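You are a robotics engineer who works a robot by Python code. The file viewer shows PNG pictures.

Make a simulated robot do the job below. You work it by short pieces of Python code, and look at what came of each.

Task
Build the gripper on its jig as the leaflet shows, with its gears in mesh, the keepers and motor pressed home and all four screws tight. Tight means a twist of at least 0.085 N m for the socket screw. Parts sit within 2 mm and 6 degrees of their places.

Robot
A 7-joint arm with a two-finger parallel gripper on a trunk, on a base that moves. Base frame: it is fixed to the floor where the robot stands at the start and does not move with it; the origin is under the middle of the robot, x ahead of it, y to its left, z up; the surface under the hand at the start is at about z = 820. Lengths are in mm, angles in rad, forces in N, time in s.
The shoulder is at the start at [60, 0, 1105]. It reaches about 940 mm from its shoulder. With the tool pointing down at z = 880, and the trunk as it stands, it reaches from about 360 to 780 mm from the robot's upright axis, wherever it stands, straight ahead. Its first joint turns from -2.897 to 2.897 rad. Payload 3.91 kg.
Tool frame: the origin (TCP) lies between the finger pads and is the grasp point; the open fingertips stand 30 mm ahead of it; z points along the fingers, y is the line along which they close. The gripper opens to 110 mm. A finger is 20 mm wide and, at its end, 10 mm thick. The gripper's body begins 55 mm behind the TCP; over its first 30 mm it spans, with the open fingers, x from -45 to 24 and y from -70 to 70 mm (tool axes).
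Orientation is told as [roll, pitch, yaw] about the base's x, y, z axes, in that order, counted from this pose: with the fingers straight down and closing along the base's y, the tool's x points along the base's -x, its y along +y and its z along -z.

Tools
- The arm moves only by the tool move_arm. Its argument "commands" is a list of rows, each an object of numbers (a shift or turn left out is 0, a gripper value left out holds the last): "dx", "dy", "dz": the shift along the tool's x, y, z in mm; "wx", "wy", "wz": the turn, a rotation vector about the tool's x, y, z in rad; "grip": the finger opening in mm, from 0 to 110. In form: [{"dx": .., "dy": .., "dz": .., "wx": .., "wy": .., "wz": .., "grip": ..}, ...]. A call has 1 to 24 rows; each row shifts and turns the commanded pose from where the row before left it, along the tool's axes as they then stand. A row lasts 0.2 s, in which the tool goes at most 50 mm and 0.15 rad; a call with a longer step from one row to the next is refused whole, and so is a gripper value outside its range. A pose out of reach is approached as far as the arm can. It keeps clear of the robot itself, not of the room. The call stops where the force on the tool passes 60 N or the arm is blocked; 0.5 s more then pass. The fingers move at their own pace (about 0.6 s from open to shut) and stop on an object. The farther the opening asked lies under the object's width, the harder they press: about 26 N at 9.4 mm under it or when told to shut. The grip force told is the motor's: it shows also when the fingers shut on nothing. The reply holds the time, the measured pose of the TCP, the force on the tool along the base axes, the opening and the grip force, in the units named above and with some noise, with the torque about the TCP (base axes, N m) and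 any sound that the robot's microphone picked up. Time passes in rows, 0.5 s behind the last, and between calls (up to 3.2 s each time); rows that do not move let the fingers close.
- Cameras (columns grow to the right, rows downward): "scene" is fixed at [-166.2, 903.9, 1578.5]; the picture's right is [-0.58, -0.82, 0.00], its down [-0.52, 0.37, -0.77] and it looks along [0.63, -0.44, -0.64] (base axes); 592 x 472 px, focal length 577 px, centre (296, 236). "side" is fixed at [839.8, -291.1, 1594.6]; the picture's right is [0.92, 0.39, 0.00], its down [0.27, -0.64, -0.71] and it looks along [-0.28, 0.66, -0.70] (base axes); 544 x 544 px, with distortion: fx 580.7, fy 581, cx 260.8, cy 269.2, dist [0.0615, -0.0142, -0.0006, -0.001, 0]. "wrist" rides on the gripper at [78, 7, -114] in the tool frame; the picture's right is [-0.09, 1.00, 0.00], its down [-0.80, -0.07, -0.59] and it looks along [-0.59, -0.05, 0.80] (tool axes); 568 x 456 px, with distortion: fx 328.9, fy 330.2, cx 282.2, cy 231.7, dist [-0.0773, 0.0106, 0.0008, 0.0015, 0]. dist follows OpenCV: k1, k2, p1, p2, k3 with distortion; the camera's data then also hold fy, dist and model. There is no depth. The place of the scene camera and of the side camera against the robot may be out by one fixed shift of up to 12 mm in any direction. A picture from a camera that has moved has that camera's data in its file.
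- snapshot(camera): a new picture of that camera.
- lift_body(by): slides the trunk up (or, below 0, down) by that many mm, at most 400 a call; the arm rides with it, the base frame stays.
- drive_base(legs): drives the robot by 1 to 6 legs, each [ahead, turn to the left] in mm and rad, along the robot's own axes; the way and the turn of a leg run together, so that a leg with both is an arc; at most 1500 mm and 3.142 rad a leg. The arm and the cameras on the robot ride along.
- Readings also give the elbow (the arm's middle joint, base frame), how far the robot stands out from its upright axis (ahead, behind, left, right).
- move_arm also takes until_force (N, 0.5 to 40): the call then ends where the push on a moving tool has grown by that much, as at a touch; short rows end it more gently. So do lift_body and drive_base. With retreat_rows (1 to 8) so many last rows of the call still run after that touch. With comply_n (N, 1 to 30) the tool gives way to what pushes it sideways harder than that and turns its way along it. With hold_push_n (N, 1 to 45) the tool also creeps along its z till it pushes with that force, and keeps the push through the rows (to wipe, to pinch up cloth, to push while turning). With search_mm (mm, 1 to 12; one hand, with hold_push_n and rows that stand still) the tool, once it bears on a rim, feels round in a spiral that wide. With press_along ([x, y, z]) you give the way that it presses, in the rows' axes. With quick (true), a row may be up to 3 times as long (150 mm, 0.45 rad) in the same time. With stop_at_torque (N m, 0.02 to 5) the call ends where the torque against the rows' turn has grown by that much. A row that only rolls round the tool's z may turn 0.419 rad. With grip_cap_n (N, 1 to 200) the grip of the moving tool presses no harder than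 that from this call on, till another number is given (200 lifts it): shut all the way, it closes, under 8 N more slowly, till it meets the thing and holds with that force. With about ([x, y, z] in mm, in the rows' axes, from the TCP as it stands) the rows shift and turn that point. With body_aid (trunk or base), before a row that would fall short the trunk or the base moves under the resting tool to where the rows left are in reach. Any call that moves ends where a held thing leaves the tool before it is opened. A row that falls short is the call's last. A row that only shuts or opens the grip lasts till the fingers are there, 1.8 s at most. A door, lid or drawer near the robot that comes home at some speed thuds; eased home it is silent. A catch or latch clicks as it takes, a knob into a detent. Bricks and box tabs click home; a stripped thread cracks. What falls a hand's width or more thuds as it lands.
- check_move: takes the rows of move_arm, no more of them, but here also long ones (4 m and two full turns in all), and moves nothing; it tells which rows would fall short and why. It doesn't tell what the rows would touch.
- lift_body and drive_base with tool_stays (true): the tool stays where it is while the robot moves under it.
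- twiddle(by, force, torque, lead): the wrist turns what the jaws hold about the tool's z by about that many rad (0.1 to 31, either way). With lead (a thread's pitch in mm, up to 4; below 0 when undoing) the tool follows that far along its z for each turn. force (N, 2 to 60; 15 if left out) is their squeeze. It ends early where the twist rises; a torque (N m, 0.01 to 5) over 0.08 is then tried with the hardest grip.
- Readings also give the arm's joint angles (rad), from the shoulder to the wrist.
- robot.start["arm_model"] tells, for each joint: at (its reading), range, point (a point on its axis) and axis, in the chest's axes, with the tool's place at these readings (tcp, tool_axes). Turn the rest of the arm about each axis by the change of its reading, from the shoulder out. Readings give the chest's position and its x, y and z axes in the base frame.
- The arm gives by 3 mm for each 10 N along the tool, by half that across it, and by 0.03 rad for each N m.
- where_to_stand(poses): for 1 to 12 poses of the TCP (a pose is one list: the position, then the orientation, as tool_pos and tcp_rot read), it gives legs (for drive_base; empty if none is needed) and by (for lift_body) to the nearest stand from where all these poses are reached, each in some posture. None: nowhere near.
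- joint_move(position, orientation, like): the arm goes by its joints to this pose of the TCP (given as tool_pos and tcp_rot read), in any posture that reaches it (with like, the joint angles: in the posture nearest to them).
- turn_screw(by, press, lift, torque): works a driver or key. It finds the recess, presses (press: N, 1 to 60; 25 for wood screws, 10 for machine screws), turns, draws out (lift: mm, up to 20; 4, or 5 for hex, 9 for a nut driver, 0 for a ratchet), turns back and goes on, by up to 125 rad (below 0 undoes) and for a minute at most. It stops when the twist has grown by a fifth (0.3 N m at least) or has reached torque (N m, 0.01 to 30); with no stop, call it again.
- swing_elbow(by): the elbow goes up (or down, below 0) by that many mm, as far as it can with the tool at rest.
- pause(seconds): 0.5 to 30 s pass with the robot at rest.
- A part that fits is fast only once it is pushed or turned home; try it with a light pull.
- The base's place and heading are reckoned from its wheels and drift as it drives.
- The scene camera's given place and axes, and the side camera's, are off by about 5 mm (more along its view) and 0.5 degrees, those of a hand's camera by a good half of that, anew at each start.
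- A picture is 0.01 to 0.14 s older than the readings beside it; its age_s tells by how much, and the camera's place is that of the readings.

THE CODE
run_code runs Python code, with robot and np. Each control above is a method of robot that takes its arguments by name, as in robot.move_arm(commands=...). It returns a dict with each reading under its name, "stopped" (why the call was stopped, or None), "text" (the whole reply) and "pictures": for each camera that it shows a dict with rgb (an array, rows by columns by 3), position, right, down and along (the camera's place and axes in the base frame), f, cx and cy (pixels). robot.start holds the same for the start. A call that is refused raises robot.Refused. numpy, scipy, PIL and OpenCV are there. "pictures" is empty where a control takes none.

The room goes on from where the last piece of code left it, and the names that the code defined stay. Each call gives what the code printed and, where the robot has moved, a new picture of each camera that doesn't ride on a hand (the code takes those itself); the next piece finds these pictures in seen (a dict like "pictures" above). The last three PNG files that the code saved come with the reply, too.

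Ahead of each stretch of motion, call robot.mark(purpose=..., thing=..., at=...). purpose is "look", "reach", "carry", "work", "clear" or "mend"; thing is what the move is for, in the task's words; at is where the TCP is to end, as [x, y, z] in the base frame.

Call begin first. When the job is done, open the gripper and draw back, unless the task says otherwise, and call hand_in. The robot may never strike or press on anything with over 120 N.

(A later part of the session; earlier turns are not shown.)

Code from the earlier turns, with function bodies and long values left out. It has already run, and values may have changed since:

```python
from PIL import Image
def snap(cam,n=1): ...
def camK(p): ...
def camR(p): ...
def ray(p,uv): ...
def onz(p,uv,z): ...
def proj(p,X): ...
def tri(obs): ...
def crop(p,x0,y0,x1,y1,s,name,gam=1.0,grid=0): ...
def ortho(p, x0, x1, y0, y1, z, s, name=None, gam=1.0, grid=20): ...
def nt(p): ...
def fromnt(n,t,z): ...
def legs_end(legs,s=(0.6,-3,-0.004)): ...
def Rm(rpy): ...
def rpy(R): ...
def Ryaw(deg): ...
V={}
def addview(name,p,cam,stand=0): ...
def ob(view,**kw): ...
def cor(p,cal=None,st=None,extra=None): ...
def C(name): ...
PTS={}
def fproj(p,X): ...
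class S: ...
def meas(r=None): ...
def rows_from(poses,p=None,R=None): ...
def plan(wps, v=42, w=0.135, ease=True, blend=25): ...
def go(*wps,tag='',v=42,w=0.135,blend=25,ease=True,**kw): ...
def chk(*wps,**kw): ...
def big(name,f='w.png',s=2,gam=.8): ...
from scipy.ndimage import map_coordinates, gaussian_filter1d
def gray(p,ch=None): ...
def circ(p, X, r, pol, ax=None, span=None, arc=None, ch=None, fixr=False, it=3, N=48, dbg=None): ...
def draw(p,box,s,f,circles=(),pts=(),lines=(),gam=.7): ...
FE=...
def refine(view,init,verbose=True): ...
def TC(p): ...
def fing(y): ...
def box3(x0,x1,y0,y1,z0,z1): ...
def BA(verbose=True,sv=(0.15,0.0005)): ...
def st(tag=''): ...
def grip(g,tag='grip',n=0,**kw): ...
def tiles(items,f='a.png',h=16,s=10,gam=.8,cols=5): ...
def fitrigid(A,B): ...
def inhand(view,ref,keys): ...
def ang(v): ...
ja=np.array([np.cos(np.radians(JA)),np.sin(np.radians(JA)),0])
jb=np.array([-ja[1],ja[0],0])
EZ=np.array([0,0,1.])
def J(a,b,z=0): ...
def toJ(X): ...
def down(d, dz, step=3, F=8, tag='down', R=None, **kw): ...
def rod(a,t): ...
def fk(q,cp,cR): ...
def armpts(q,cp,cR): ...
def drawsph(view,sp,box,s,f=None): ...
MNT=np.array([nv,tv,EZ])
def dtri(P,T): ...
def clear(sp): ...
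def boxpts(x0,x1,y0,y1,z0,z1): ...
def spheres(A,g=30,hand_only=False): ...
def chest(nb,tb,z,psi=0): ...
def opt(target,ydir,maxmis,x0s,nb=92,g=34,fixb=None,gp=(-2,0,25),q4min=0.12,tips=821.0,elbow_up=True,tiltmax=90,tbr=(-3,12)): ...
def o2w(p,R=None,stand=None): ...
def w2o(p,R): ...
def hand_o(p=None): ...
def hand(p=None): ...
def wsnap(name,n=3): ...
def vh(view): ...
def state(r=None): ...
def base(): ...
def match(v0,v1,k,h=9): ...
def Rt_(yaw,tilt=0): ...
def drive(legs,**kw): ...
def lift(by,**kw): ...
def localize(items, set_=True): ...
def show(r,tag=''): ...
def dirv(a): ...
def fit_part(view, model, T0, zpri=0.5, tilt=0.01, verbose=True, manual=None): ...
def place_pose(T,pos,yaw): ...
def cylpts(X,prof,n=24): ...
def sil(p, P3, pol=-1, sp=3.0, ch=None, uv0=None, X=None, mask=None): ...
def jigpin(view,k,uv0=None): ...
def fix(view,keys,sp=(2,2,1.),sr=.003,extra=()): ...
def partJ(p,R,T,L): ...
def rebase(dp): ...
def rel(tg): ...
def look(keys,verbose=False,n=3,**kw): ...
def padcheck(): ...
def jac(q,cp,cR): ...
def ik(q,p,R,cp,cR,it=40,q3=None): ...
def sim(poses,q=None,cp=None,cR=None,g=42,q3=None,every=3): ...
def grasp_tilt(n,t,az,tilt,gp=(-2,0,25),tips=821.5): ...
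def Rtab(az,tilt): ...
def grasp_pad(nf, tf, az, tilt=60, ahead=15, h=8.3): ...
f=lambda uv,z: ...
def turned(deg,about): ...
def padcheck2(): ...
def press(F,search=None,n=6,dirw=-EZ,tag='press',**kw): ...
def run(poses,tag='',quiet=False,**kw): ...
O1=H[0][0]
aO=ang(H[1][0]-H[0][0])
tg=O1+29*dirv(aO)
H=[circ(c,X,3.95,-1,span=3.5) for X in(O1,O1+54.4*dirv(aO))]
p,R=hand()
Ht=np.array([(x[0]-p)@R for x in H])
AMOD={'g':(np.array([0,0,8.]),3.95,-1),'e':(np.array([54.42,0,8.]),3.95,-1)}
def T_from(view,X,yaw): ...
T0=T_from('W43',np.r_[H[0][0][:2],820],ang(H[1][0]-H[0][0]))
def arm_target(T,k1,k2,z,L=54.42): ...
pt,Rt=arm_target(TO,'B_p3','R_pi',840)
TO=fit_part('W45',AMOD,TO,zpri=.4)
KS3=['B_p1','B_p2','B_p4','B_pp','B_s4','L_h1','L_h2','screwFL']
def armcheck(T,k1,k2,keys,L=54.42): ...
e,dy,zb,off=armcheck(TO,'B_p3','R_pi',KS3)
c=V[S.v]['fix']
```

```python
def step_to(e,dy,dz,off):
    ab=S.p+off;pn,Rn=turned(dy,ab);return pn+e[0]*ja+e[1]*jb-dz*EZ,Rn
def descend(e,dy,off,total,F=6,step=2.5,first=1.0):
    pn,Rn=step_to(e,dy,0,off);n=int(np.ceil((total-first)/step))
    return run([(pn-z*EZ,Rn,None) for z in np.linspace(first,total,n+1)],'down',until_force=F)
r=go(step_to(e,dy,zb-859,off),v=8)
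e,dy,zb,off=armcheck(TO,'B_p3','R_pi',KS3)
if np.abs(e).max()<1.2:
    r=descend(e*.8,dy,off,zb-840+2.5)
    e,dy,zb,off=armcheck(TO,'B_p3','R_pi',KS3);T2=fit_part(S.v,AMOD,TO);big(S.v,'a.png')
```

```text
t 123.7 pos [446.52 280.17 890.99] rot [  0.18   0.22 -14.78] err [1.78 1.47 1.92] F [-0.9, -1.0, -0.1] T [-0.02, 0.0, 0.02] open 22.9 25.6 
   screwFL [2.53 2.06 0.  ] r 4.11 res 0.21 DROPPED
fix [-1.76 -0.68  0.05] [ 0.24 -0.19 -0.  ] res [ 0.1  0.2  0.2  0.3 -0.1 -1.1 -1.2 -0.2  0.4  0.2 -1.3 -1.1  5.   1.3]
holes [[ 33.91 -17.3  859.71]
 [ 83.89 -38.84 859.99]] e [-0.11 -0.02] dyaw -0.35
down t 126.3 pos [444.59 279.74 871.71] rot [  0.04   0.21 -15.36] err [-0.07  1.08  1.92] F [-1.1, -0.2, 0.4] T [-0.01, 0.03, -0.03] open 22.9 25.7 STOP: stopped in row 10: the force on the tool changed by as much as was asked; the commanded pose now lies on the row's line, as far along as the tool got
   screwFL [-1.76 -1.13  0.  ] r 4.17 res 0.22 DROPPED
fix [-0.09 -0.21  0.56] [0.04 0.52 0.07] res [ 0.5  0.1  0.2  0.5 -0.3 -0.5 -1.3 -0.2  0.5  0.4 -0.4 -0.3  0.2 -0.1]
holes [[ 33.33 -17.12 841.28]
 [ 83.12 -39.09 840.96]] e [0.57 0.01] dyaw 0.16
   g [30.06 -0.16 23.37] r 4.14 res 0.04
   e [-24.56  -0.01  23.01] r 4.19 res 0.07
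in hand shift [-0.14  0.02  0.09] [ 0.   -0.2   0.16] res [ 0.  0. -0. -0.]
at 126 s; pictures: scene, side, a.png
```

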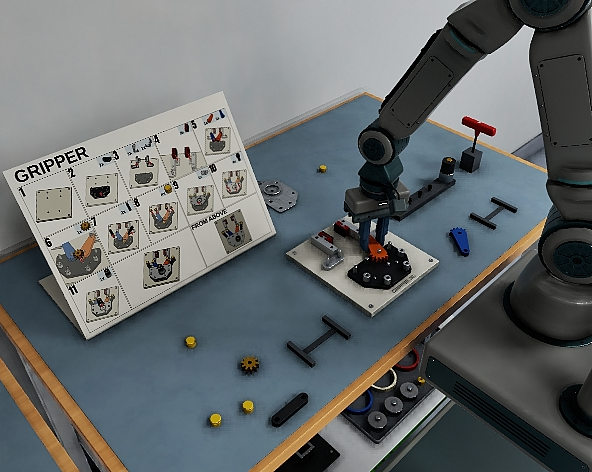

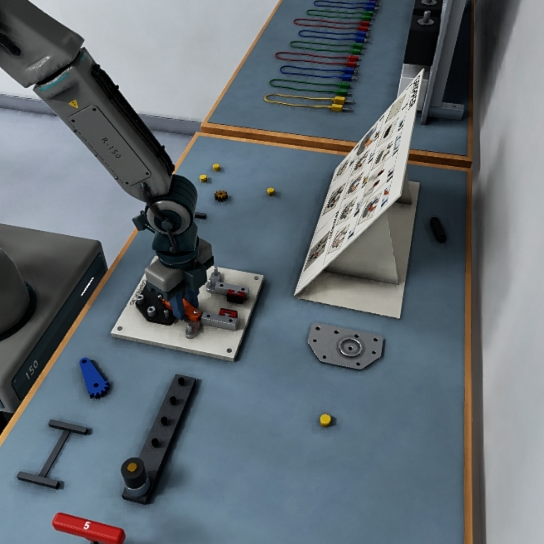

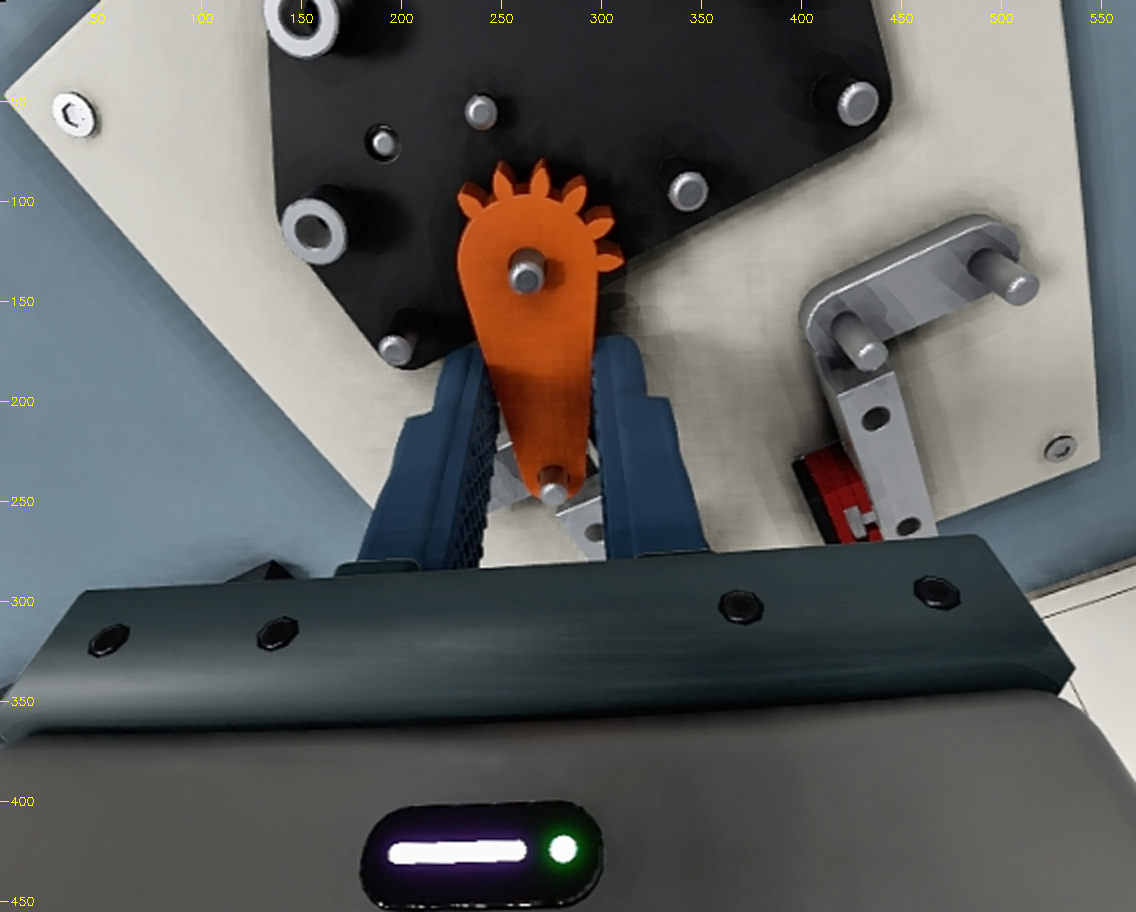

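```python
c=C('W5');B1=PTS['bl_1'].copy();B2=PTS['bl_2'].copy();B1[2]=B2[2]=828;aB=ang(B2-B1);tg=B1+29*dirv(aB);tg[2]=851.8;print(aB,MNT@tg)
for yaw in(aB-180,aB):
    wp=[(S.p+[0,0,50],),(S.p*.5+tg*.5+[0,0,62],Ryaw((yaw-15)/2)),(tg+[0,0,45],Ryaw(yaw)),(tg,)]
    chk(*wp);sim(plan(wp),every=5)
```

```text
144.73616427858732 [371.75  57.39 851.8 ]
would fall short: row 5, 6, 7, 8 (row 5: joint 4 at its end (1 is at the shoulder); short by 12.0 mm and 0.017 rad; the last pose is in reach with the trunk moved by -150.0 mm; with body_aid the robot looks for a place from which the rows are in reach)
0 [481. 209. 892.] e 0.0 {'board': 170, 'gus': 244, 'wall': 444} low 947 q [-0.31  0.23 -0.06  2.35  0.04  0.56  0.64] el [ 269.  158. 1373.]
5 [380.  69. 900.] e 50.4 {'board': 308, 'gus': 391, 'wall': 506} low 955 q [-0.07 -0.02 -0.3   2.57 -0.01  0.52  0.53] el [ 179.  113. 1393.]
7 [372.  57. 852.] e 86.2 {'board': 302, 'gus': 386, 'wall': 489} low 907 q [-0.02  0.14 -0.31  2.57  0.14  0.31  0.34] el [ 238.  112. 1384.]
would fall short: row 16, 17, 18, 19, 20, 21, 22, 23, 24 (row 16: joint 4 at its end (1 is at the shoulder); short by 8.0 mm and 0.105 rad; the last pose is in reach with the trunk moved by -150.0 mm; with body_aid the robot looks for a place from which the rows are in reach)
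0 [481. 209. 893.] e 0.0 {'board': 170, 'gus': 244, 'wall': 444} low 948 q [-0.31  0.23 -0.06  2.35  0.04  0.57  0.64] el [ 269.  158. 1373.]
5 [458. 178. 921.] e 0.0 {'board': 224, 'gus': 300, 'wall': 465} low 976 q [-0.2   0.1  -0.02  2.41  0.01  0.63 -0.  ] el [ 225.  136. 1386.]
10 [432. 141. 922.] e 0.0 {'board': 270, 'gus': 342, 'wall': 484} low 977 q [-0.09  0.03 -0.02  2.5   0.    0.62 -0.78] el [ 199.  126. 1391.]
15 [405. 104. 913.] e 8.5 {'board': 291, 'gus': 375, 'wall': 494} low 968 q [-0.01 -0.01 -0.08  2.57 -0.    0.57 -1.59] el [ 185.  120. 1392.]
20 [379.  68. 900.] e 51.5 {'board': 311, 'gus': 394, 'wall': 497} low 955 q [ 0.05 -0.03 -0.18  2.57 -0.01  0.52 -2.42] el [ 178.  114. 1393.]
23 [372.  57. 852.] e 86.2 {'board': 302, 'gus': 386, 'wall': 470} low 907 q [ 0.08  0.13 -0.21  2.57  0.09  0.31 -2.75] el [ 236.  107. 1384.]
at 126 s; pictures: scene, side
```

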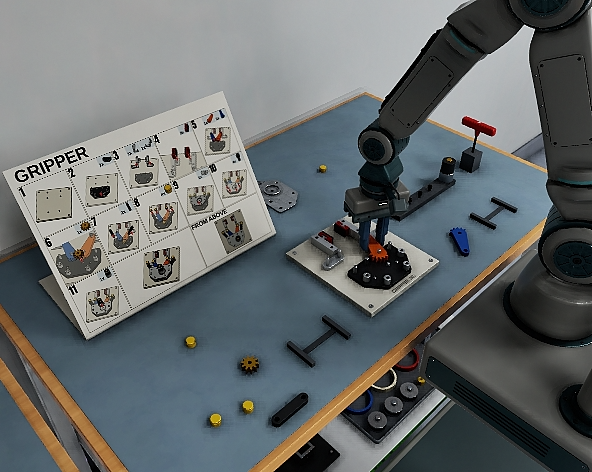

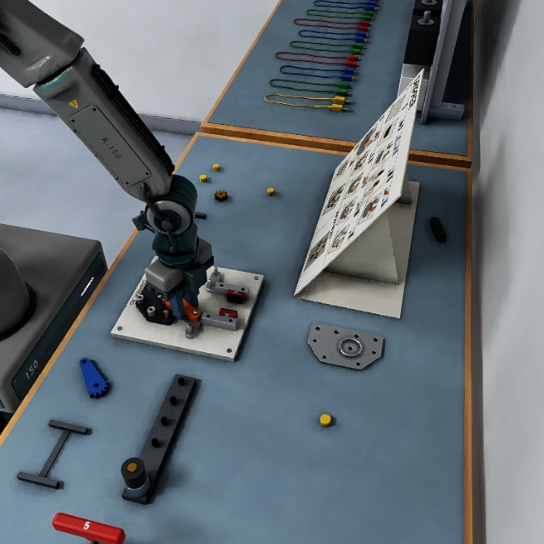

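```python
robot.mark(purpose='clear',thing='orange gear arm',at=list(S.p+[0,0,55]))
r=run([(S.p,S.R,32)],'open')
r=go((S.p+[0,0,55],))
wsnap('W46')
robot.mark(purpose='reach',thing='blue gear arm',at=list(tg))
e0=hand()[0]-S.p
drive([[-90,0]]);S.p=S.p-e0
wsnap('W47')
r=go((tg+[0,20,70],Ryaw(aB-180),40),(tg+[0,0,45],))
wsnap('W48');big('W47','a.png');big('W48','b.png')
c=C('W48');H=[circ(c,X,3.95,-1,span=4) for X in(B1,B2)];print(H,np.linalg.norm(H[1][0]-H[0][0]),ang(H[1][0]-H[0][0]))
```

```text
open t 126.8 pos [444.57 279.82 871.5 ] rot [  0.02   0.22 -15.35] err [-0.08  1.16  1.71] F [-0.2, 0.0, -0.5] T [-0.01, 0.01, 0.0] open 32.0 0.0 
   > mean force: [-0.09, -0.13, 0.35]
 t 127.9 pos [443.57 280.16 925.26] rot [  0.17   0.31 -15.35] err [-1.09  1.51  0.47] F [-0.5, 0.1, 0.9] T [0.02, 0.04, 0.01] open 32.0 0.0 
drive t 129.2 pos [355.32 267.76 925.94] rot [  0.06   0.26 -15.15] err [0. 0. 0.] F [-1.2, -0.1, 0.2] T [0.02, -0.01, -0.06] open 32.0 0.0 
base n,t [ -0.04 121.46] z 1009.5 heading 0.10050002192863872 q [-0.32  0.15 -0.06  2.32  0.02  0.68  0.66]
 t 130.7 pos [357.9  112.04 897.09] rot [  0.04   0.08 -35.05] err [-1.18  0.02  0.29] F [0.6, -0.3, -0.4] T [-0.02, -0.03, 0.02] open 40.1 0.1 
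[(array([381.06,  94.11, 828.  ]), np.float64(3.9623581536824015), np.float64(0.06162038612568577)), (array([336.23, 125.77, 828.  ]), np.float64(4.011261151643424), np.float64(0.05803322582924246))] 54.89173052756863 144.7697894777578
at 131 s; pictures: scene, side, a.png, b.png
```

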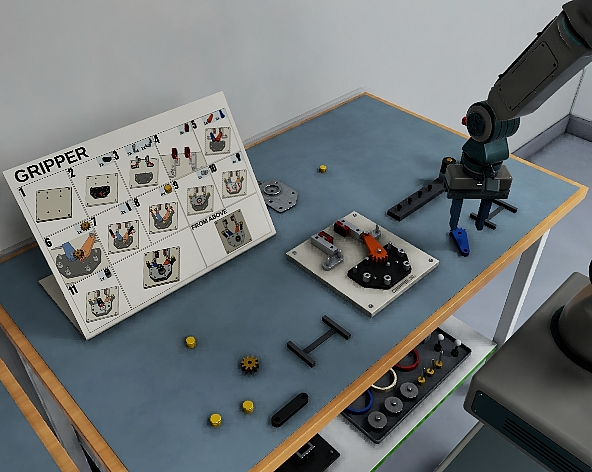

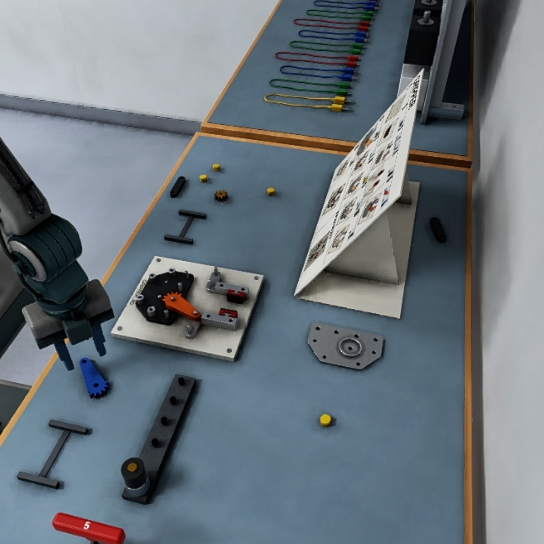

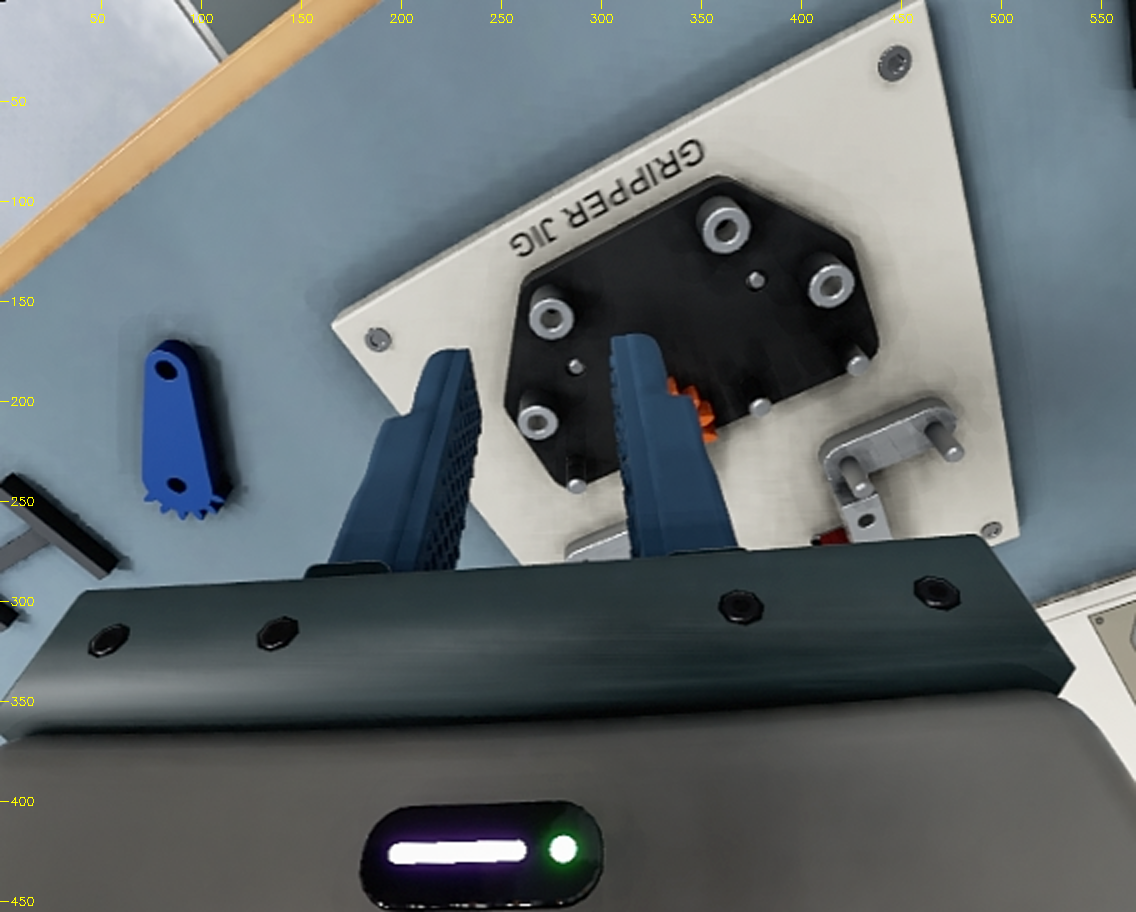

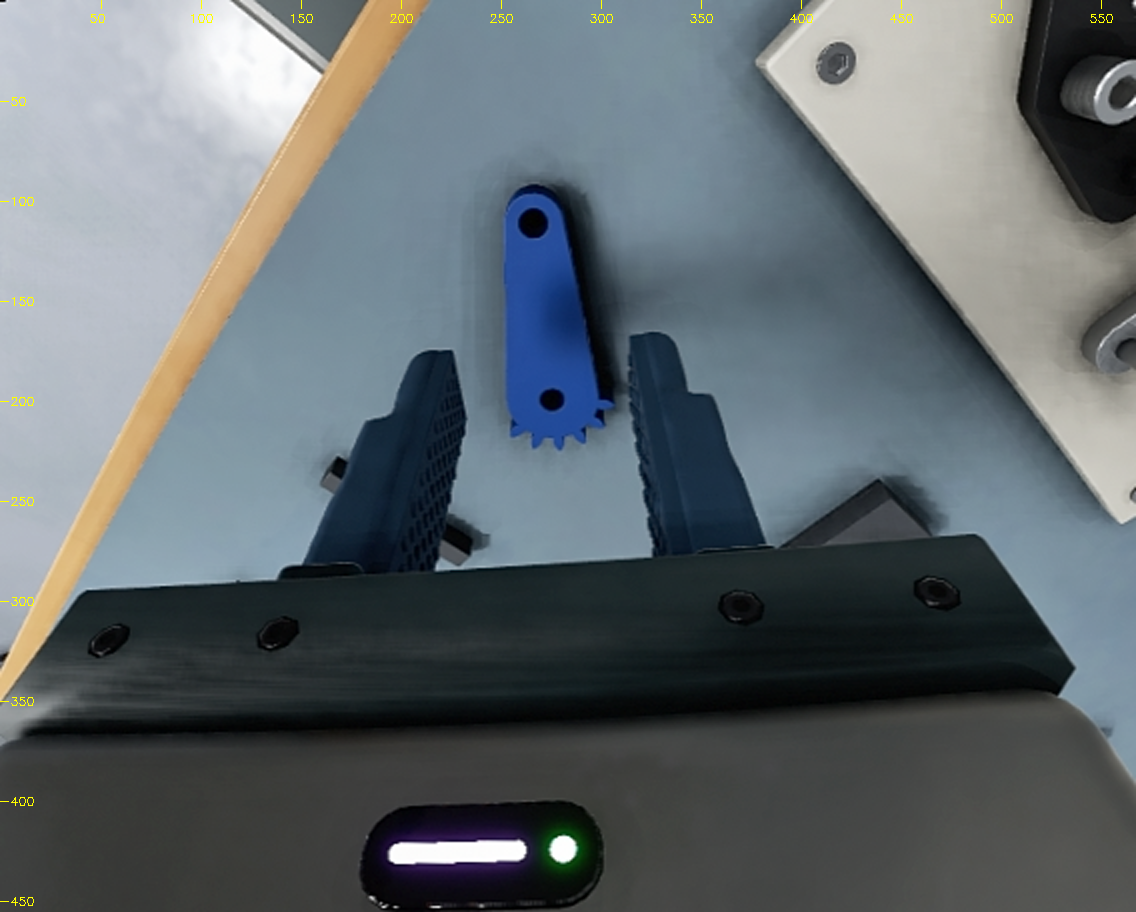

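```python
refine('W47',dict(B_s1=(416,143),B_s2=(363,114),B_s3=(276,158.5),B_s4=(269,211.5),screwNL=(447,31),screwNR=(189,169.5),L_h1=(433,260)),False)
p,R=fix('W47',['B_s1','B_s2','B_s3','B_s4','screwNL','screwNR','L_h1'],sp=(4,4,2));S.fo=p-vh('W47')[0]
B1=H[0][0];aB=ang(H[1][0]-H[0][0]);tg=B1+29*dirv(aB);tg[2]=853.0
r=go((rel(tg),Ryaw(aB-180)),v=18)
wsnap('W49');c=C('W49');H=[circ(c,X,3.95,-1,span=3.5) for X in(B1,B1+54.8*dirv(aB))];p,R=hand();Ht=np.array([(x[0]-p)@R for x in H]);print(Ht,np.linalg.norm(Ht[0]-Ht[1]))
```

```text
fix [0.51 0.47 1.24] [0.18 0.49 0.19] res [-0.3  0.1 -0.6  0.3  0.2  0.3  0.3  0.2  0.4 -0.8  0.  -0.4 -0.2 -0.1]
 t 131.8 pos [356.9  112.47 853.55] rot [  0.2    0.24 -35.06] err [-1.66  1.65  0.84] F [-0.6, -0.1, -0.3] T [0.02, 0.03, 0.02] open 40.1 0.1 
[[-30.38  -0.71  25.42]
 [ 24.15  -0.53  25.65]] 54.52475122103998
at 132 s; pictures: scene, side
```

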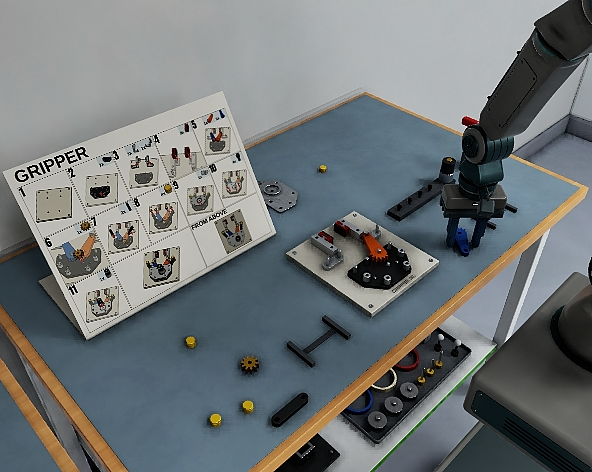

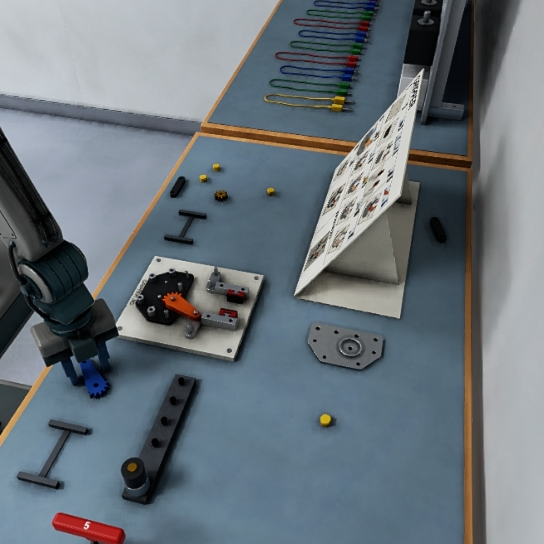

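```python
d=S.R@[-1,-.6,1.6]
r=run([(S.p+d,S.R,None),(S.p+d,S.R,0)],'close')
wsnap('W50')
T0=T_from('W49',np.r_[H[0][0][:2],820],ang(H[1][0]-H[0][0]));T0=(T0[0],T0[1]-(vh('W50')[0]-vh('W49')[0])@S.R)
TBl=fit_part('W50',AMOD,T0,zpri=.6)
pt,Rt=arm_target(TBl,'B_p2','L_pi',840);print(toJ(pt),np.degrees(rpy(Rt)))
robot.mark(purpose='carry',thing='blue gear arm',at=list(pt))
r=go((S.p+[0,0,62],),(pt+[0,0,52],Rt),(pt+[0,0,24]-[0,1,1],),v=36)
wsnap('W51');big('W51','a.png')
TBl=fit_part('W51',AMOD,TBl,zpri=.6)
```

```text
close t 132.5 pos [357.76 111.32 850.89] rot [  0.2    0.06 -35.1 ] err [-1.27  1.57 -0.22] F [-0.2, 0.2, 1.1] T [-0.02, -0.02, -0.02] open 23.1 25.7 
   g [-29.04  -0.13  22.76] r 3.95 res 0.04
   e [25.14 -0.02 22.99] r 3.96 res 0.03
in hand shift [-0.24 -0.11 -0.27] [ 0.   -0.23  0.05] res [ 0.  0. -0. -0.]
[ 60.52  29.3  871.05] [   0.2     0.02 -147.51]
 t 136.8 pos [433.64 337.54 895.26] rot [   0.2     0.01 -147.54] err [-1.6   1.33  1.21] F [0.2, -0.6, -1.2] T [0.01, -0.03, -0.01] open 23.1 26.1 
   g [-29.48  -0.03  23.04] r 4.01 res 0.04
   e [25.05  0.14 23.05] r 4.10 res 0.05
in hand shift [-0.09 -0.14  0.13] [ 0.    0.11 -0.03] res [-0. -0.  0.  0.]
at 137 s; pictures: scene, side, a.png
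```

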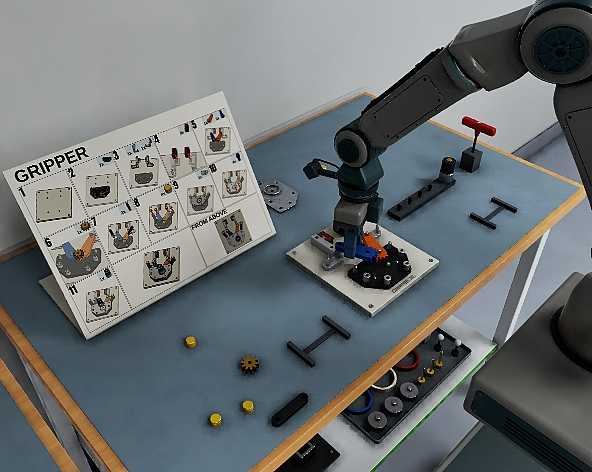

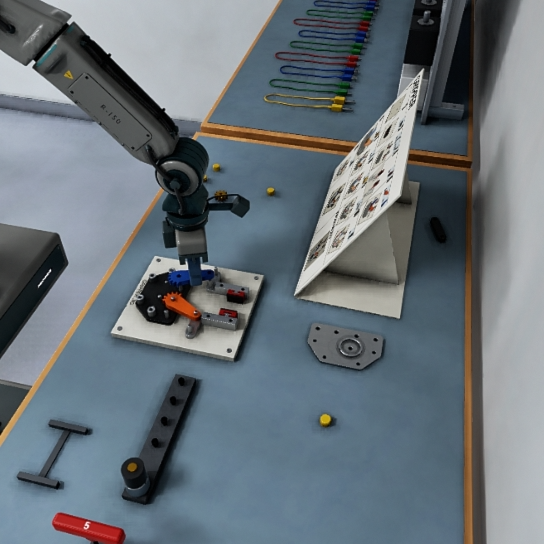

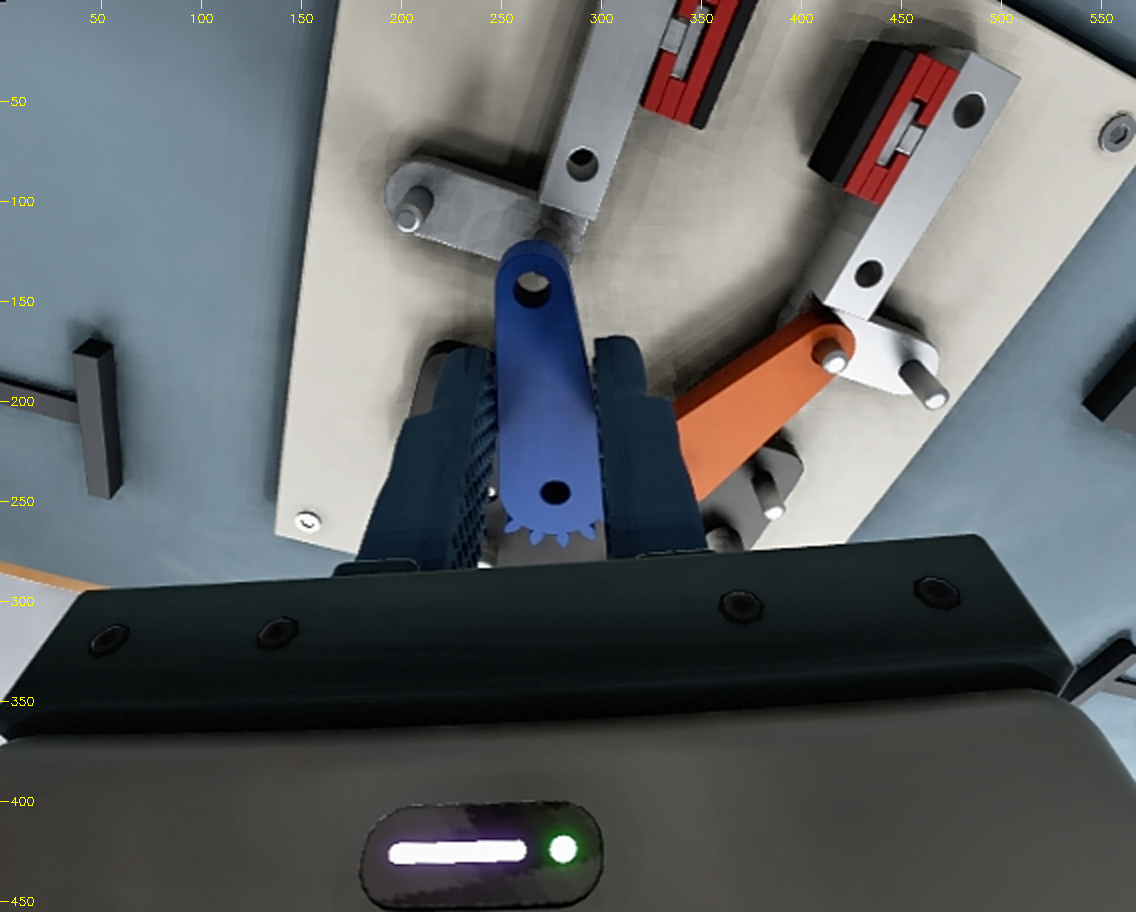

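```python
S.fo=np.array([.5,.5,.5])
KS4=['L_h1','R_h1','R_h2','screwFR']
p,R=look(KS4,verbose=True);c=V[S.v]['fix']
cs=[(PTS[k],3.45) for k in('L_po','R_pi','R_po','B_p4')]+[(PTS[k]+EZ,2.4) for k in('L_po','R_pi','R_po','B_p4')]+[(PTS['L_pi']-14.8*EZ,3.45),(PTS['L_po']-14.8*EZ,3.45),(PTS['screwNL'],4.4)]
a=draw(c,(140,70,310,275),5,None,cs,gam=1);b=draw(c,(360,70,500,275),5,None,cs,gam=1);Image.fromarray(np.hstack([a,b])).save('a.png')
```

```text
L_h1 [-0.75 -1.75  0.  ] r 3.54 res 0.03 
   R_h1 [-1.01 -2.26  0.  ] r 3.57 res 0.04 
   R_h2 [-0.99 -2.45  0.  ] r 3.53 res 0.04 
   screwFR [-0.1  -1.58  0.  ] r 4.84 res 0.08 
fix [ 1.33  2.25 -0.16] [-0.04  0.06  0.01] res [-0.   0.4  0.  -0.4 -0.  -1.1  0.   1.6]
at 137 s; pictures: a.png
```

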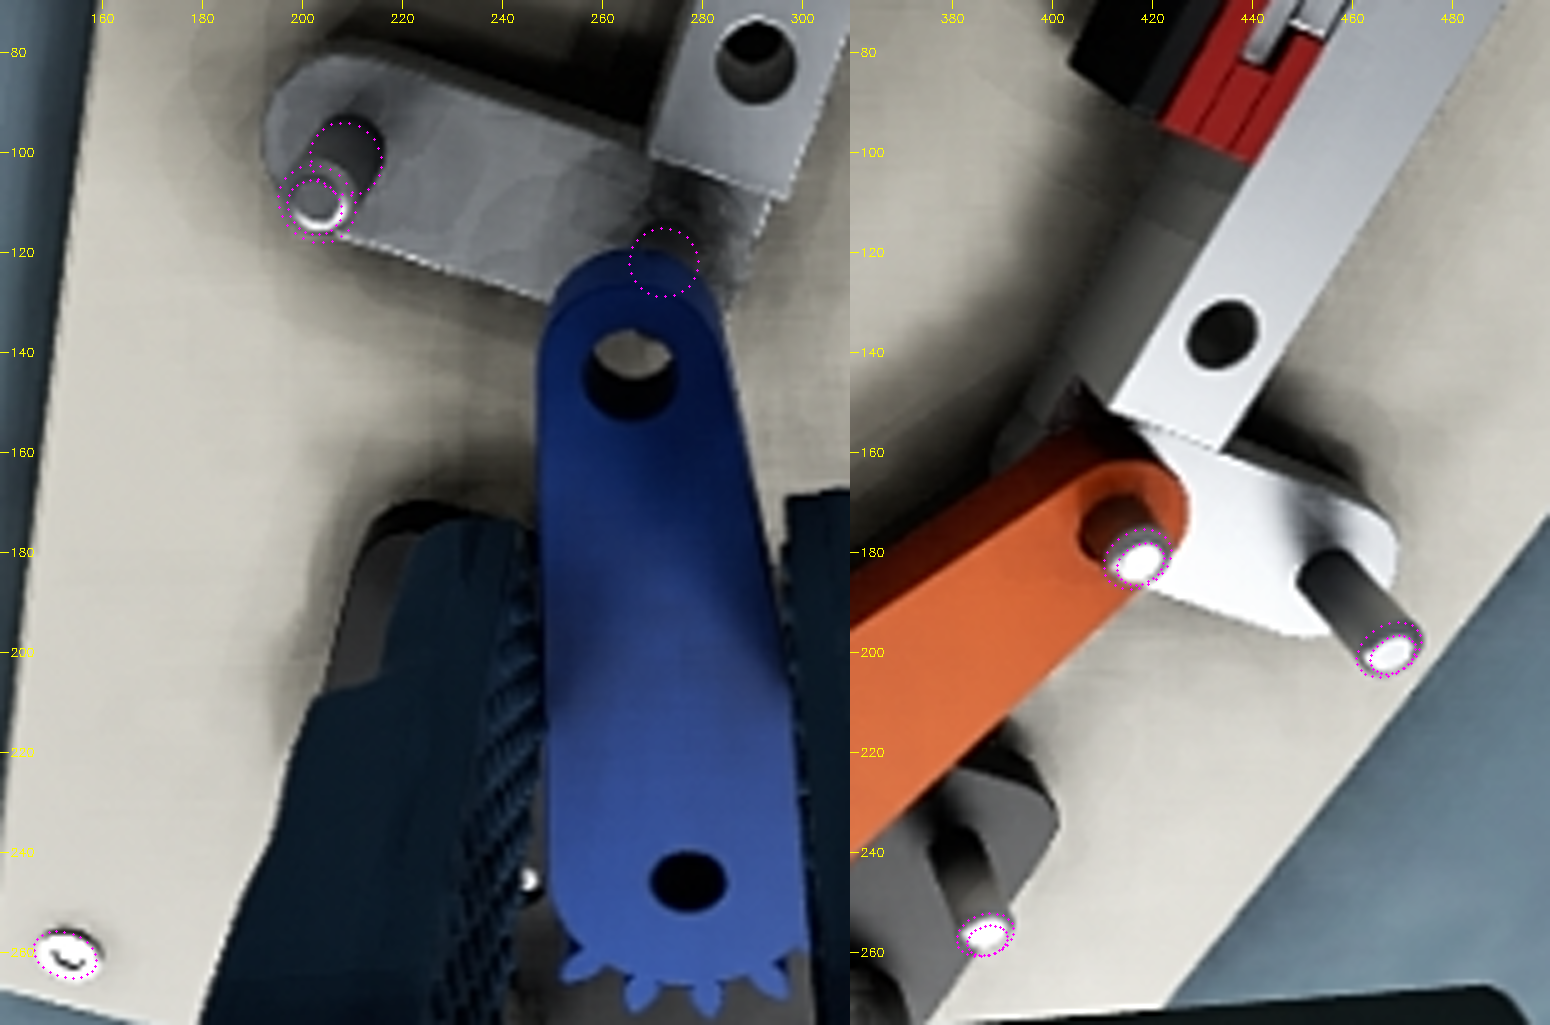

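```python
for k in('R_pi','R_po','L_pi','L_po','B_p4','B_p1','B_p2','B_p3'):PTS[k+'t']=PTS[k]+EZ;FE[k+'t']=(2.4,1)
KS4=['L_h1','R_h1','R_h2','R_pit','R_pot','B_p4t']
e,dy,zb,off=armcheck(TBl,'B_p2','L_pi',KS4)
r=go(step_to(e,dy,zb-859,off),v=8)
e,dy,zb,off=armcheck(TBl,'B_p2','L_pi',KS4)
if np.abs(e).max()<1.2:
    r=descend(e*.8,dy*.7,off,zb-840+2.5)
    e,dy,zb,off=armcheck(TBl,'B_p2','L_pi',KS4);T2=fit_part(S.v,AMOD,TBl);big(S.v,'a.png')
```

```text
fix [1.44 2.41 0.62] [-0.03  0.24  0.14] res [ 0.5  0.2 -0.1 -0.4 -0.1 -0.5 -0.1 -0.  -0.1  0.1  0.   0.9]
holes [[ 33.84  20.   865.08]
 [ 83.6   42.04 864.76]] e [-0.1  -2.55] dyaw -0.08
 t 137.5 pos [434.36 334.57 888.73] rot [   0.2    -0.04 -147.53] err [-1.16  0.9   0.6 ] F [0.5, -0.7, 0.2] T [-0.04, 0.03, -0.01] open 23.1 26.1 
fix [0.92 2.8  1.27] [-0.02  0.23  0.22] res [ 0.4  0.3 -0.1 -0.4 -0.  -0.5 -0.  -0.  -0.2  0.1 -0.   1.1]
holes [[ 33.65  17.38 859.21]
 [ 83.38  39.49 858.86]] e [0.1  0.03] dyaw -0.16
down t 140.1 pos [434.97 335.5  871.92] rot [   0.2     0.04 -147.56] err [-0.62  1.8   0.6 ] F [-0.1, 0.0, 0.6] T [0.01, 0.01, 0.01] open 23.1 26.0 STOP: stopped in row 10: the force on the tool changed by as much as was asked; the commanded pose now lies on the row's line, as far along as the tool got
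   B_p4t [1.1  2.08 0.  ] r 1.79 res 0.12 DROPPED
fix [0.93 1.8  0.3 ] [0.02 0.09 0.25] res [ 0.2  0.3 -0.  -0.4 -0.1 -0.5  0.1  0.2 -0.2  0.4]
holes [[ 34.38  17.24 841.33]
 [ 84.11  39.35 841.19]] e [-0.62  0.17] dyaw -0.16
   g [-29.29  -0.02  22.91] r 4.04 res 0.06
   e [22.41 -0.59 23.02] r 2.35 res 0.09
in hand shift [-0.21  0.09 -0.99] [ 0.   -4.92  0.35] res [ 0.   0.2 -0.  -0.1]
at 140 s; pictures: scene, side, a.png
```

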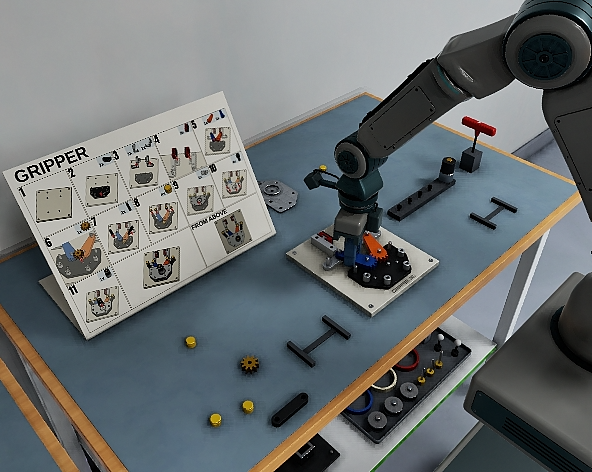

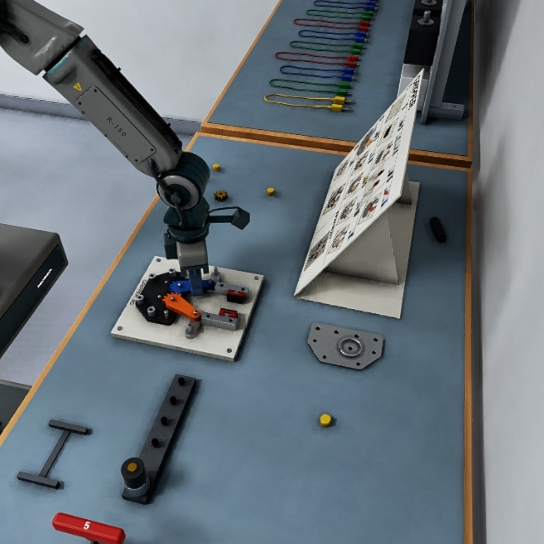

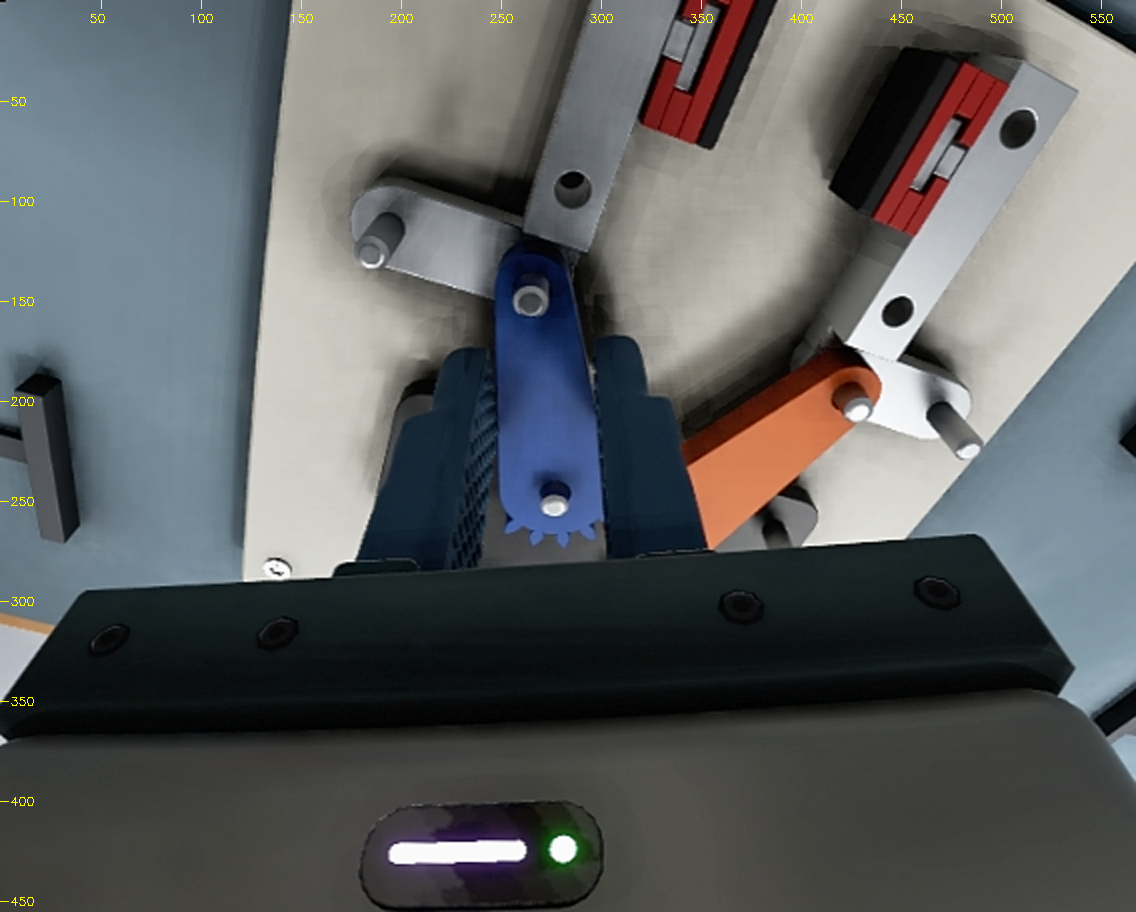

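```python
robot.mark(purpose='clear',thing='blue gear arm',at=list(S.p+[0,0,55]))
r=run([(S.p,S.R,32)],'open')
PN,e_=tri([(C('SC0'),(249.3,362)),(C('SD0'),(220.5,193.3))]);print(PN,nt(PN),e_)
tg=np.r_[PN[:2],852]
robot.mark(purpose='reach',thing='pinion',at=list(tg))
r=go((S.p+[0,0,45],),(J(25,50,925),Ryaw(-130),44))
wsnap('W52')
r=go((tg+[0,0,45],Ryaw(-90)))
wsnap('W53');big('W52','a.png');big('W53','b.png')
```

```text
open t 140.8 pos [433.96 335.28 871.93] rot [   0.3    -0.04 -147.51] err [-1.63  1.58  0.61] F [-0.4, 0.6, 0.9] T [0.03, 0.01, 0.01] open 32.6 0.1 
   > mean force: [0.49, 0.18, 0.06]
[345.3  619.74 829.34] [433.6  561.52] [array([-0.19, -0.08]), array([-0.14,  0.06])]
 t 142.3 pos [394.69 354.02 924.62] rot [  -0.18    0.15 -129.96] err [-2.34  1.62 -0.38] F [-0.3, 0.3, -0.5] T [0.01, -0.04, -0.02] open 44.3 0.0 
 t 144.3 pos [346.68 621.71 898.47] rot [ -0.12   0.18 -89.9 ] err [1.39 1.97 1.47] F [-0.2, -0.7, 0.7] T [0.01, 0.05, -0.02] open 44.3 0.0
at 144 s; pictures: scene, side, a.png, b.png
```

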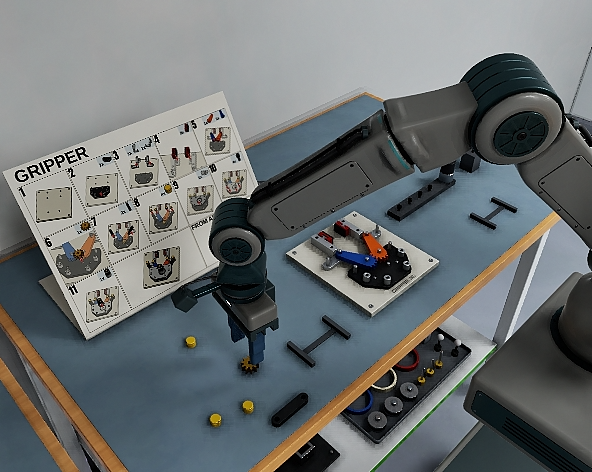

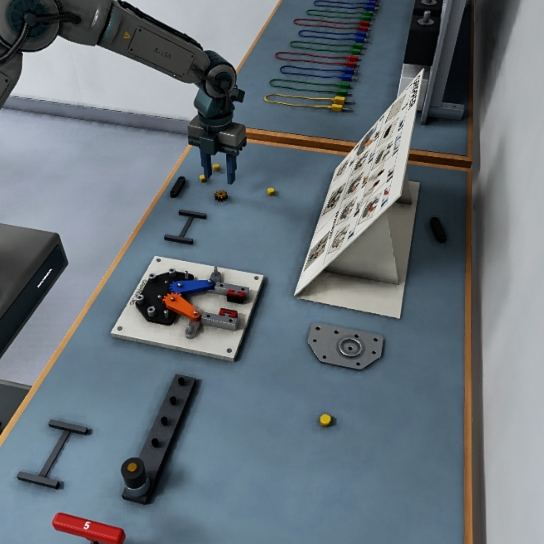

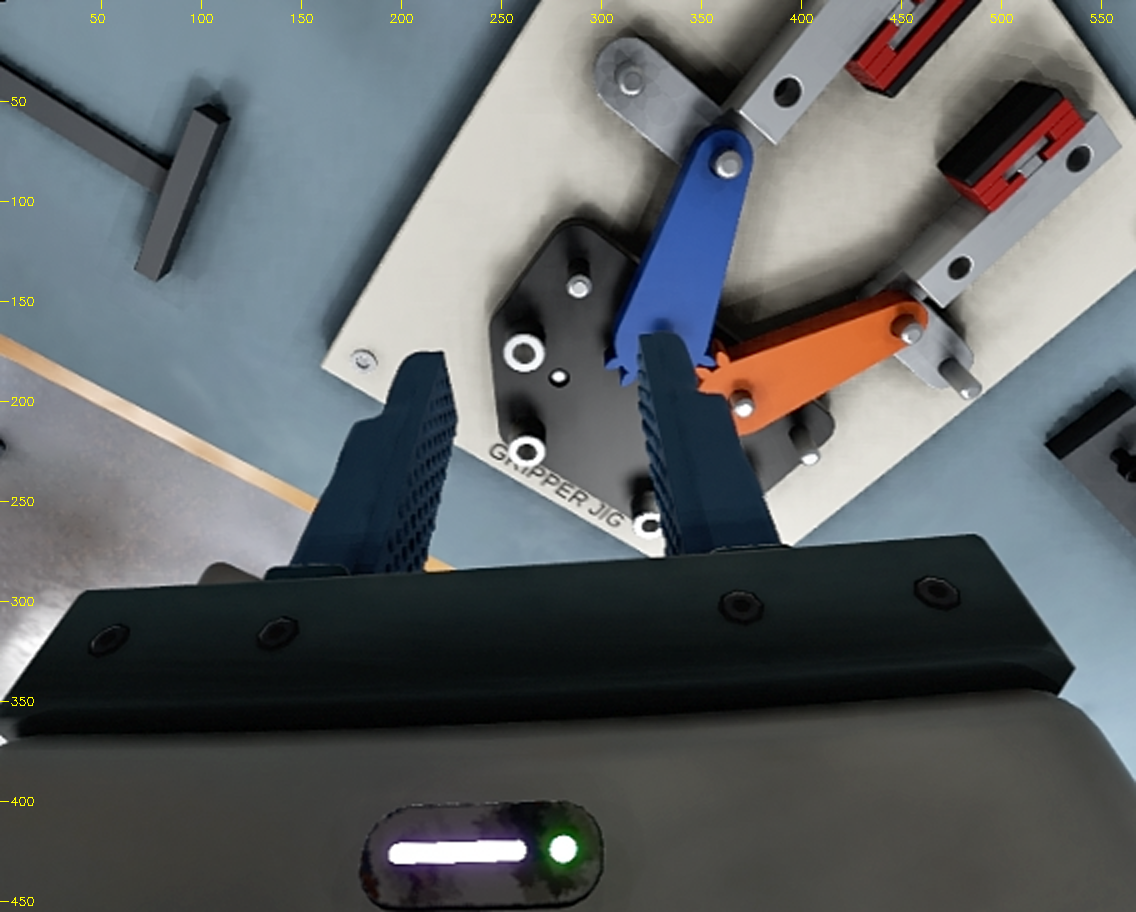

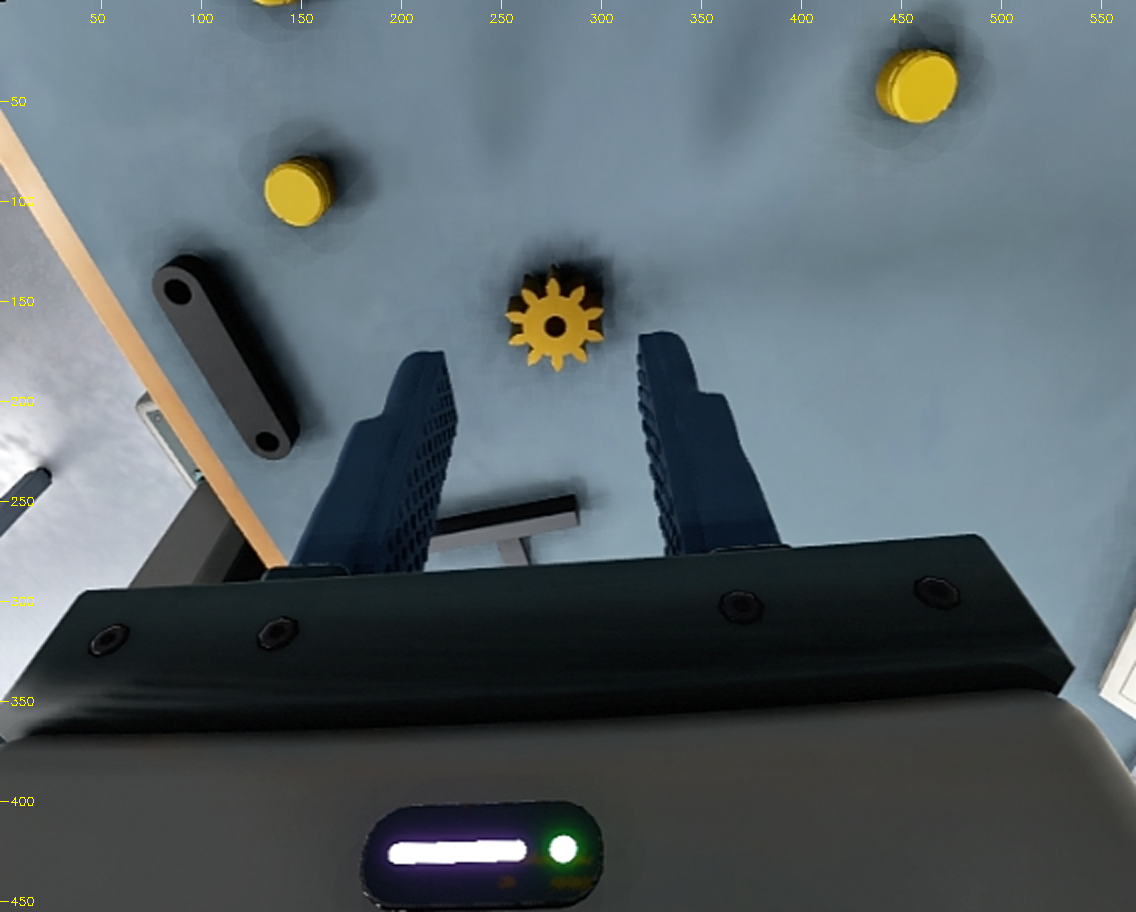

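```python
def polar(c,X,rads,ch,ax=None,n=720):
    e1,e2=(np.array([1.,0,0]),np.array([0,1.,0])) if ax is None else ax
    a=np.arange(n)*2*np.pi/n;g=gray(c,ch);out=[]
    for r in rads:
        uv=fproj(c,X+r*(np.cos(a)[:,None]*e1+np.sin(a)[:,None]*e2));out.append(map_coordinates(g,[uv[:,1],uv[:,0]],order=1))
    return np.degrees(a),np.mean(out,0)
def phase(c,X,rads,N,ch,ax=None,arc=None):
    a,v=polar(c,X,rads,ch,ax)
    if arc is not None:m=((a-arc[0])%360)<(arc[1]-arc[0]);a,v=a[m],v[m]
    z=((v-v.mean())*np.exp(1j*N*np.radians(a))).mean();return np.degrees(np.angle(z))/N,abs(z)
c=C('W53');crop(V['W53'],245,122,311,192,14,'a.png',.8,5)
for z in(828,830,832):
    X,r_,res=circ(c,onz(c,(277.3,163),z),3.2,-1);print(z,X,r_,phase(c,X,[11,12,13],10,[1,.5,-1.5]),np.linalg.norm(onz(c,(276,138.7),z)-onz(c,(279,186.3),z))/2)
print('tip bottom',onz(c,(276.3,132.3),820),onz(c,(276,138.7),828),onz(c,(276,138.7),830))
# orange teeth in the view taken with the arm seated
vo=[v for v in V if 'fix' in V[v] and abs(V[v]['fixhand'][0][2]-872.3)<1 and abs(np.degrees(rpy(V[v]['fixhand'][1])[2])+15)<2][0];co=V[vo]['fix'];Xo=PTS['B_p3'].copy();Xo[2]=849.2
a,v=polar(co,Xo,[16.5,17.5,18.5],[1,0,-1],ax=(ja,jb));print(vo,phase(co,Xo,[16.5,17.5,18.5],14,[1,0,-1],ax=(ja,jb),arc=(80,208.5)))
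im=ortho(co,370,450,250,330,849.2,10,'b.png',.8,10)
print('centres line',ang(toJ(PTS['B_pp'])-toJ(PTS['B_p3'])),np.linalg.norm((PTS['B_pp']-PTS['B_p3'])[:2]))
```

```text
828 [348.3  616.49 828.  ] 3.3360319806773995 (np.float64(16.06561715429955), np.float64(49.465260568086094)) 15.176718749204626
830 [348.4  617.41 830.  ] 3.298751546001686 (np.float64(16.06473439824649), np.float64(48.96054455723993)) 15.00722565850661
832 [348.51 618.32 832.  ] 3.261148415698334 (np.float64(16.063128256001797), np.float64(48.28260399789686)) 14.837732567808532
tip bottom [349.14 632.14 820.  ] [349.  631.3 828. ] [349.1  632.05 830.  ]
W115 (np.float64(-11.712461037968094), np.float64(39.177740929835764))
centres line 167.98036412927752 30.066528869344307
at 144 s; pictures: a.png, b.png
```

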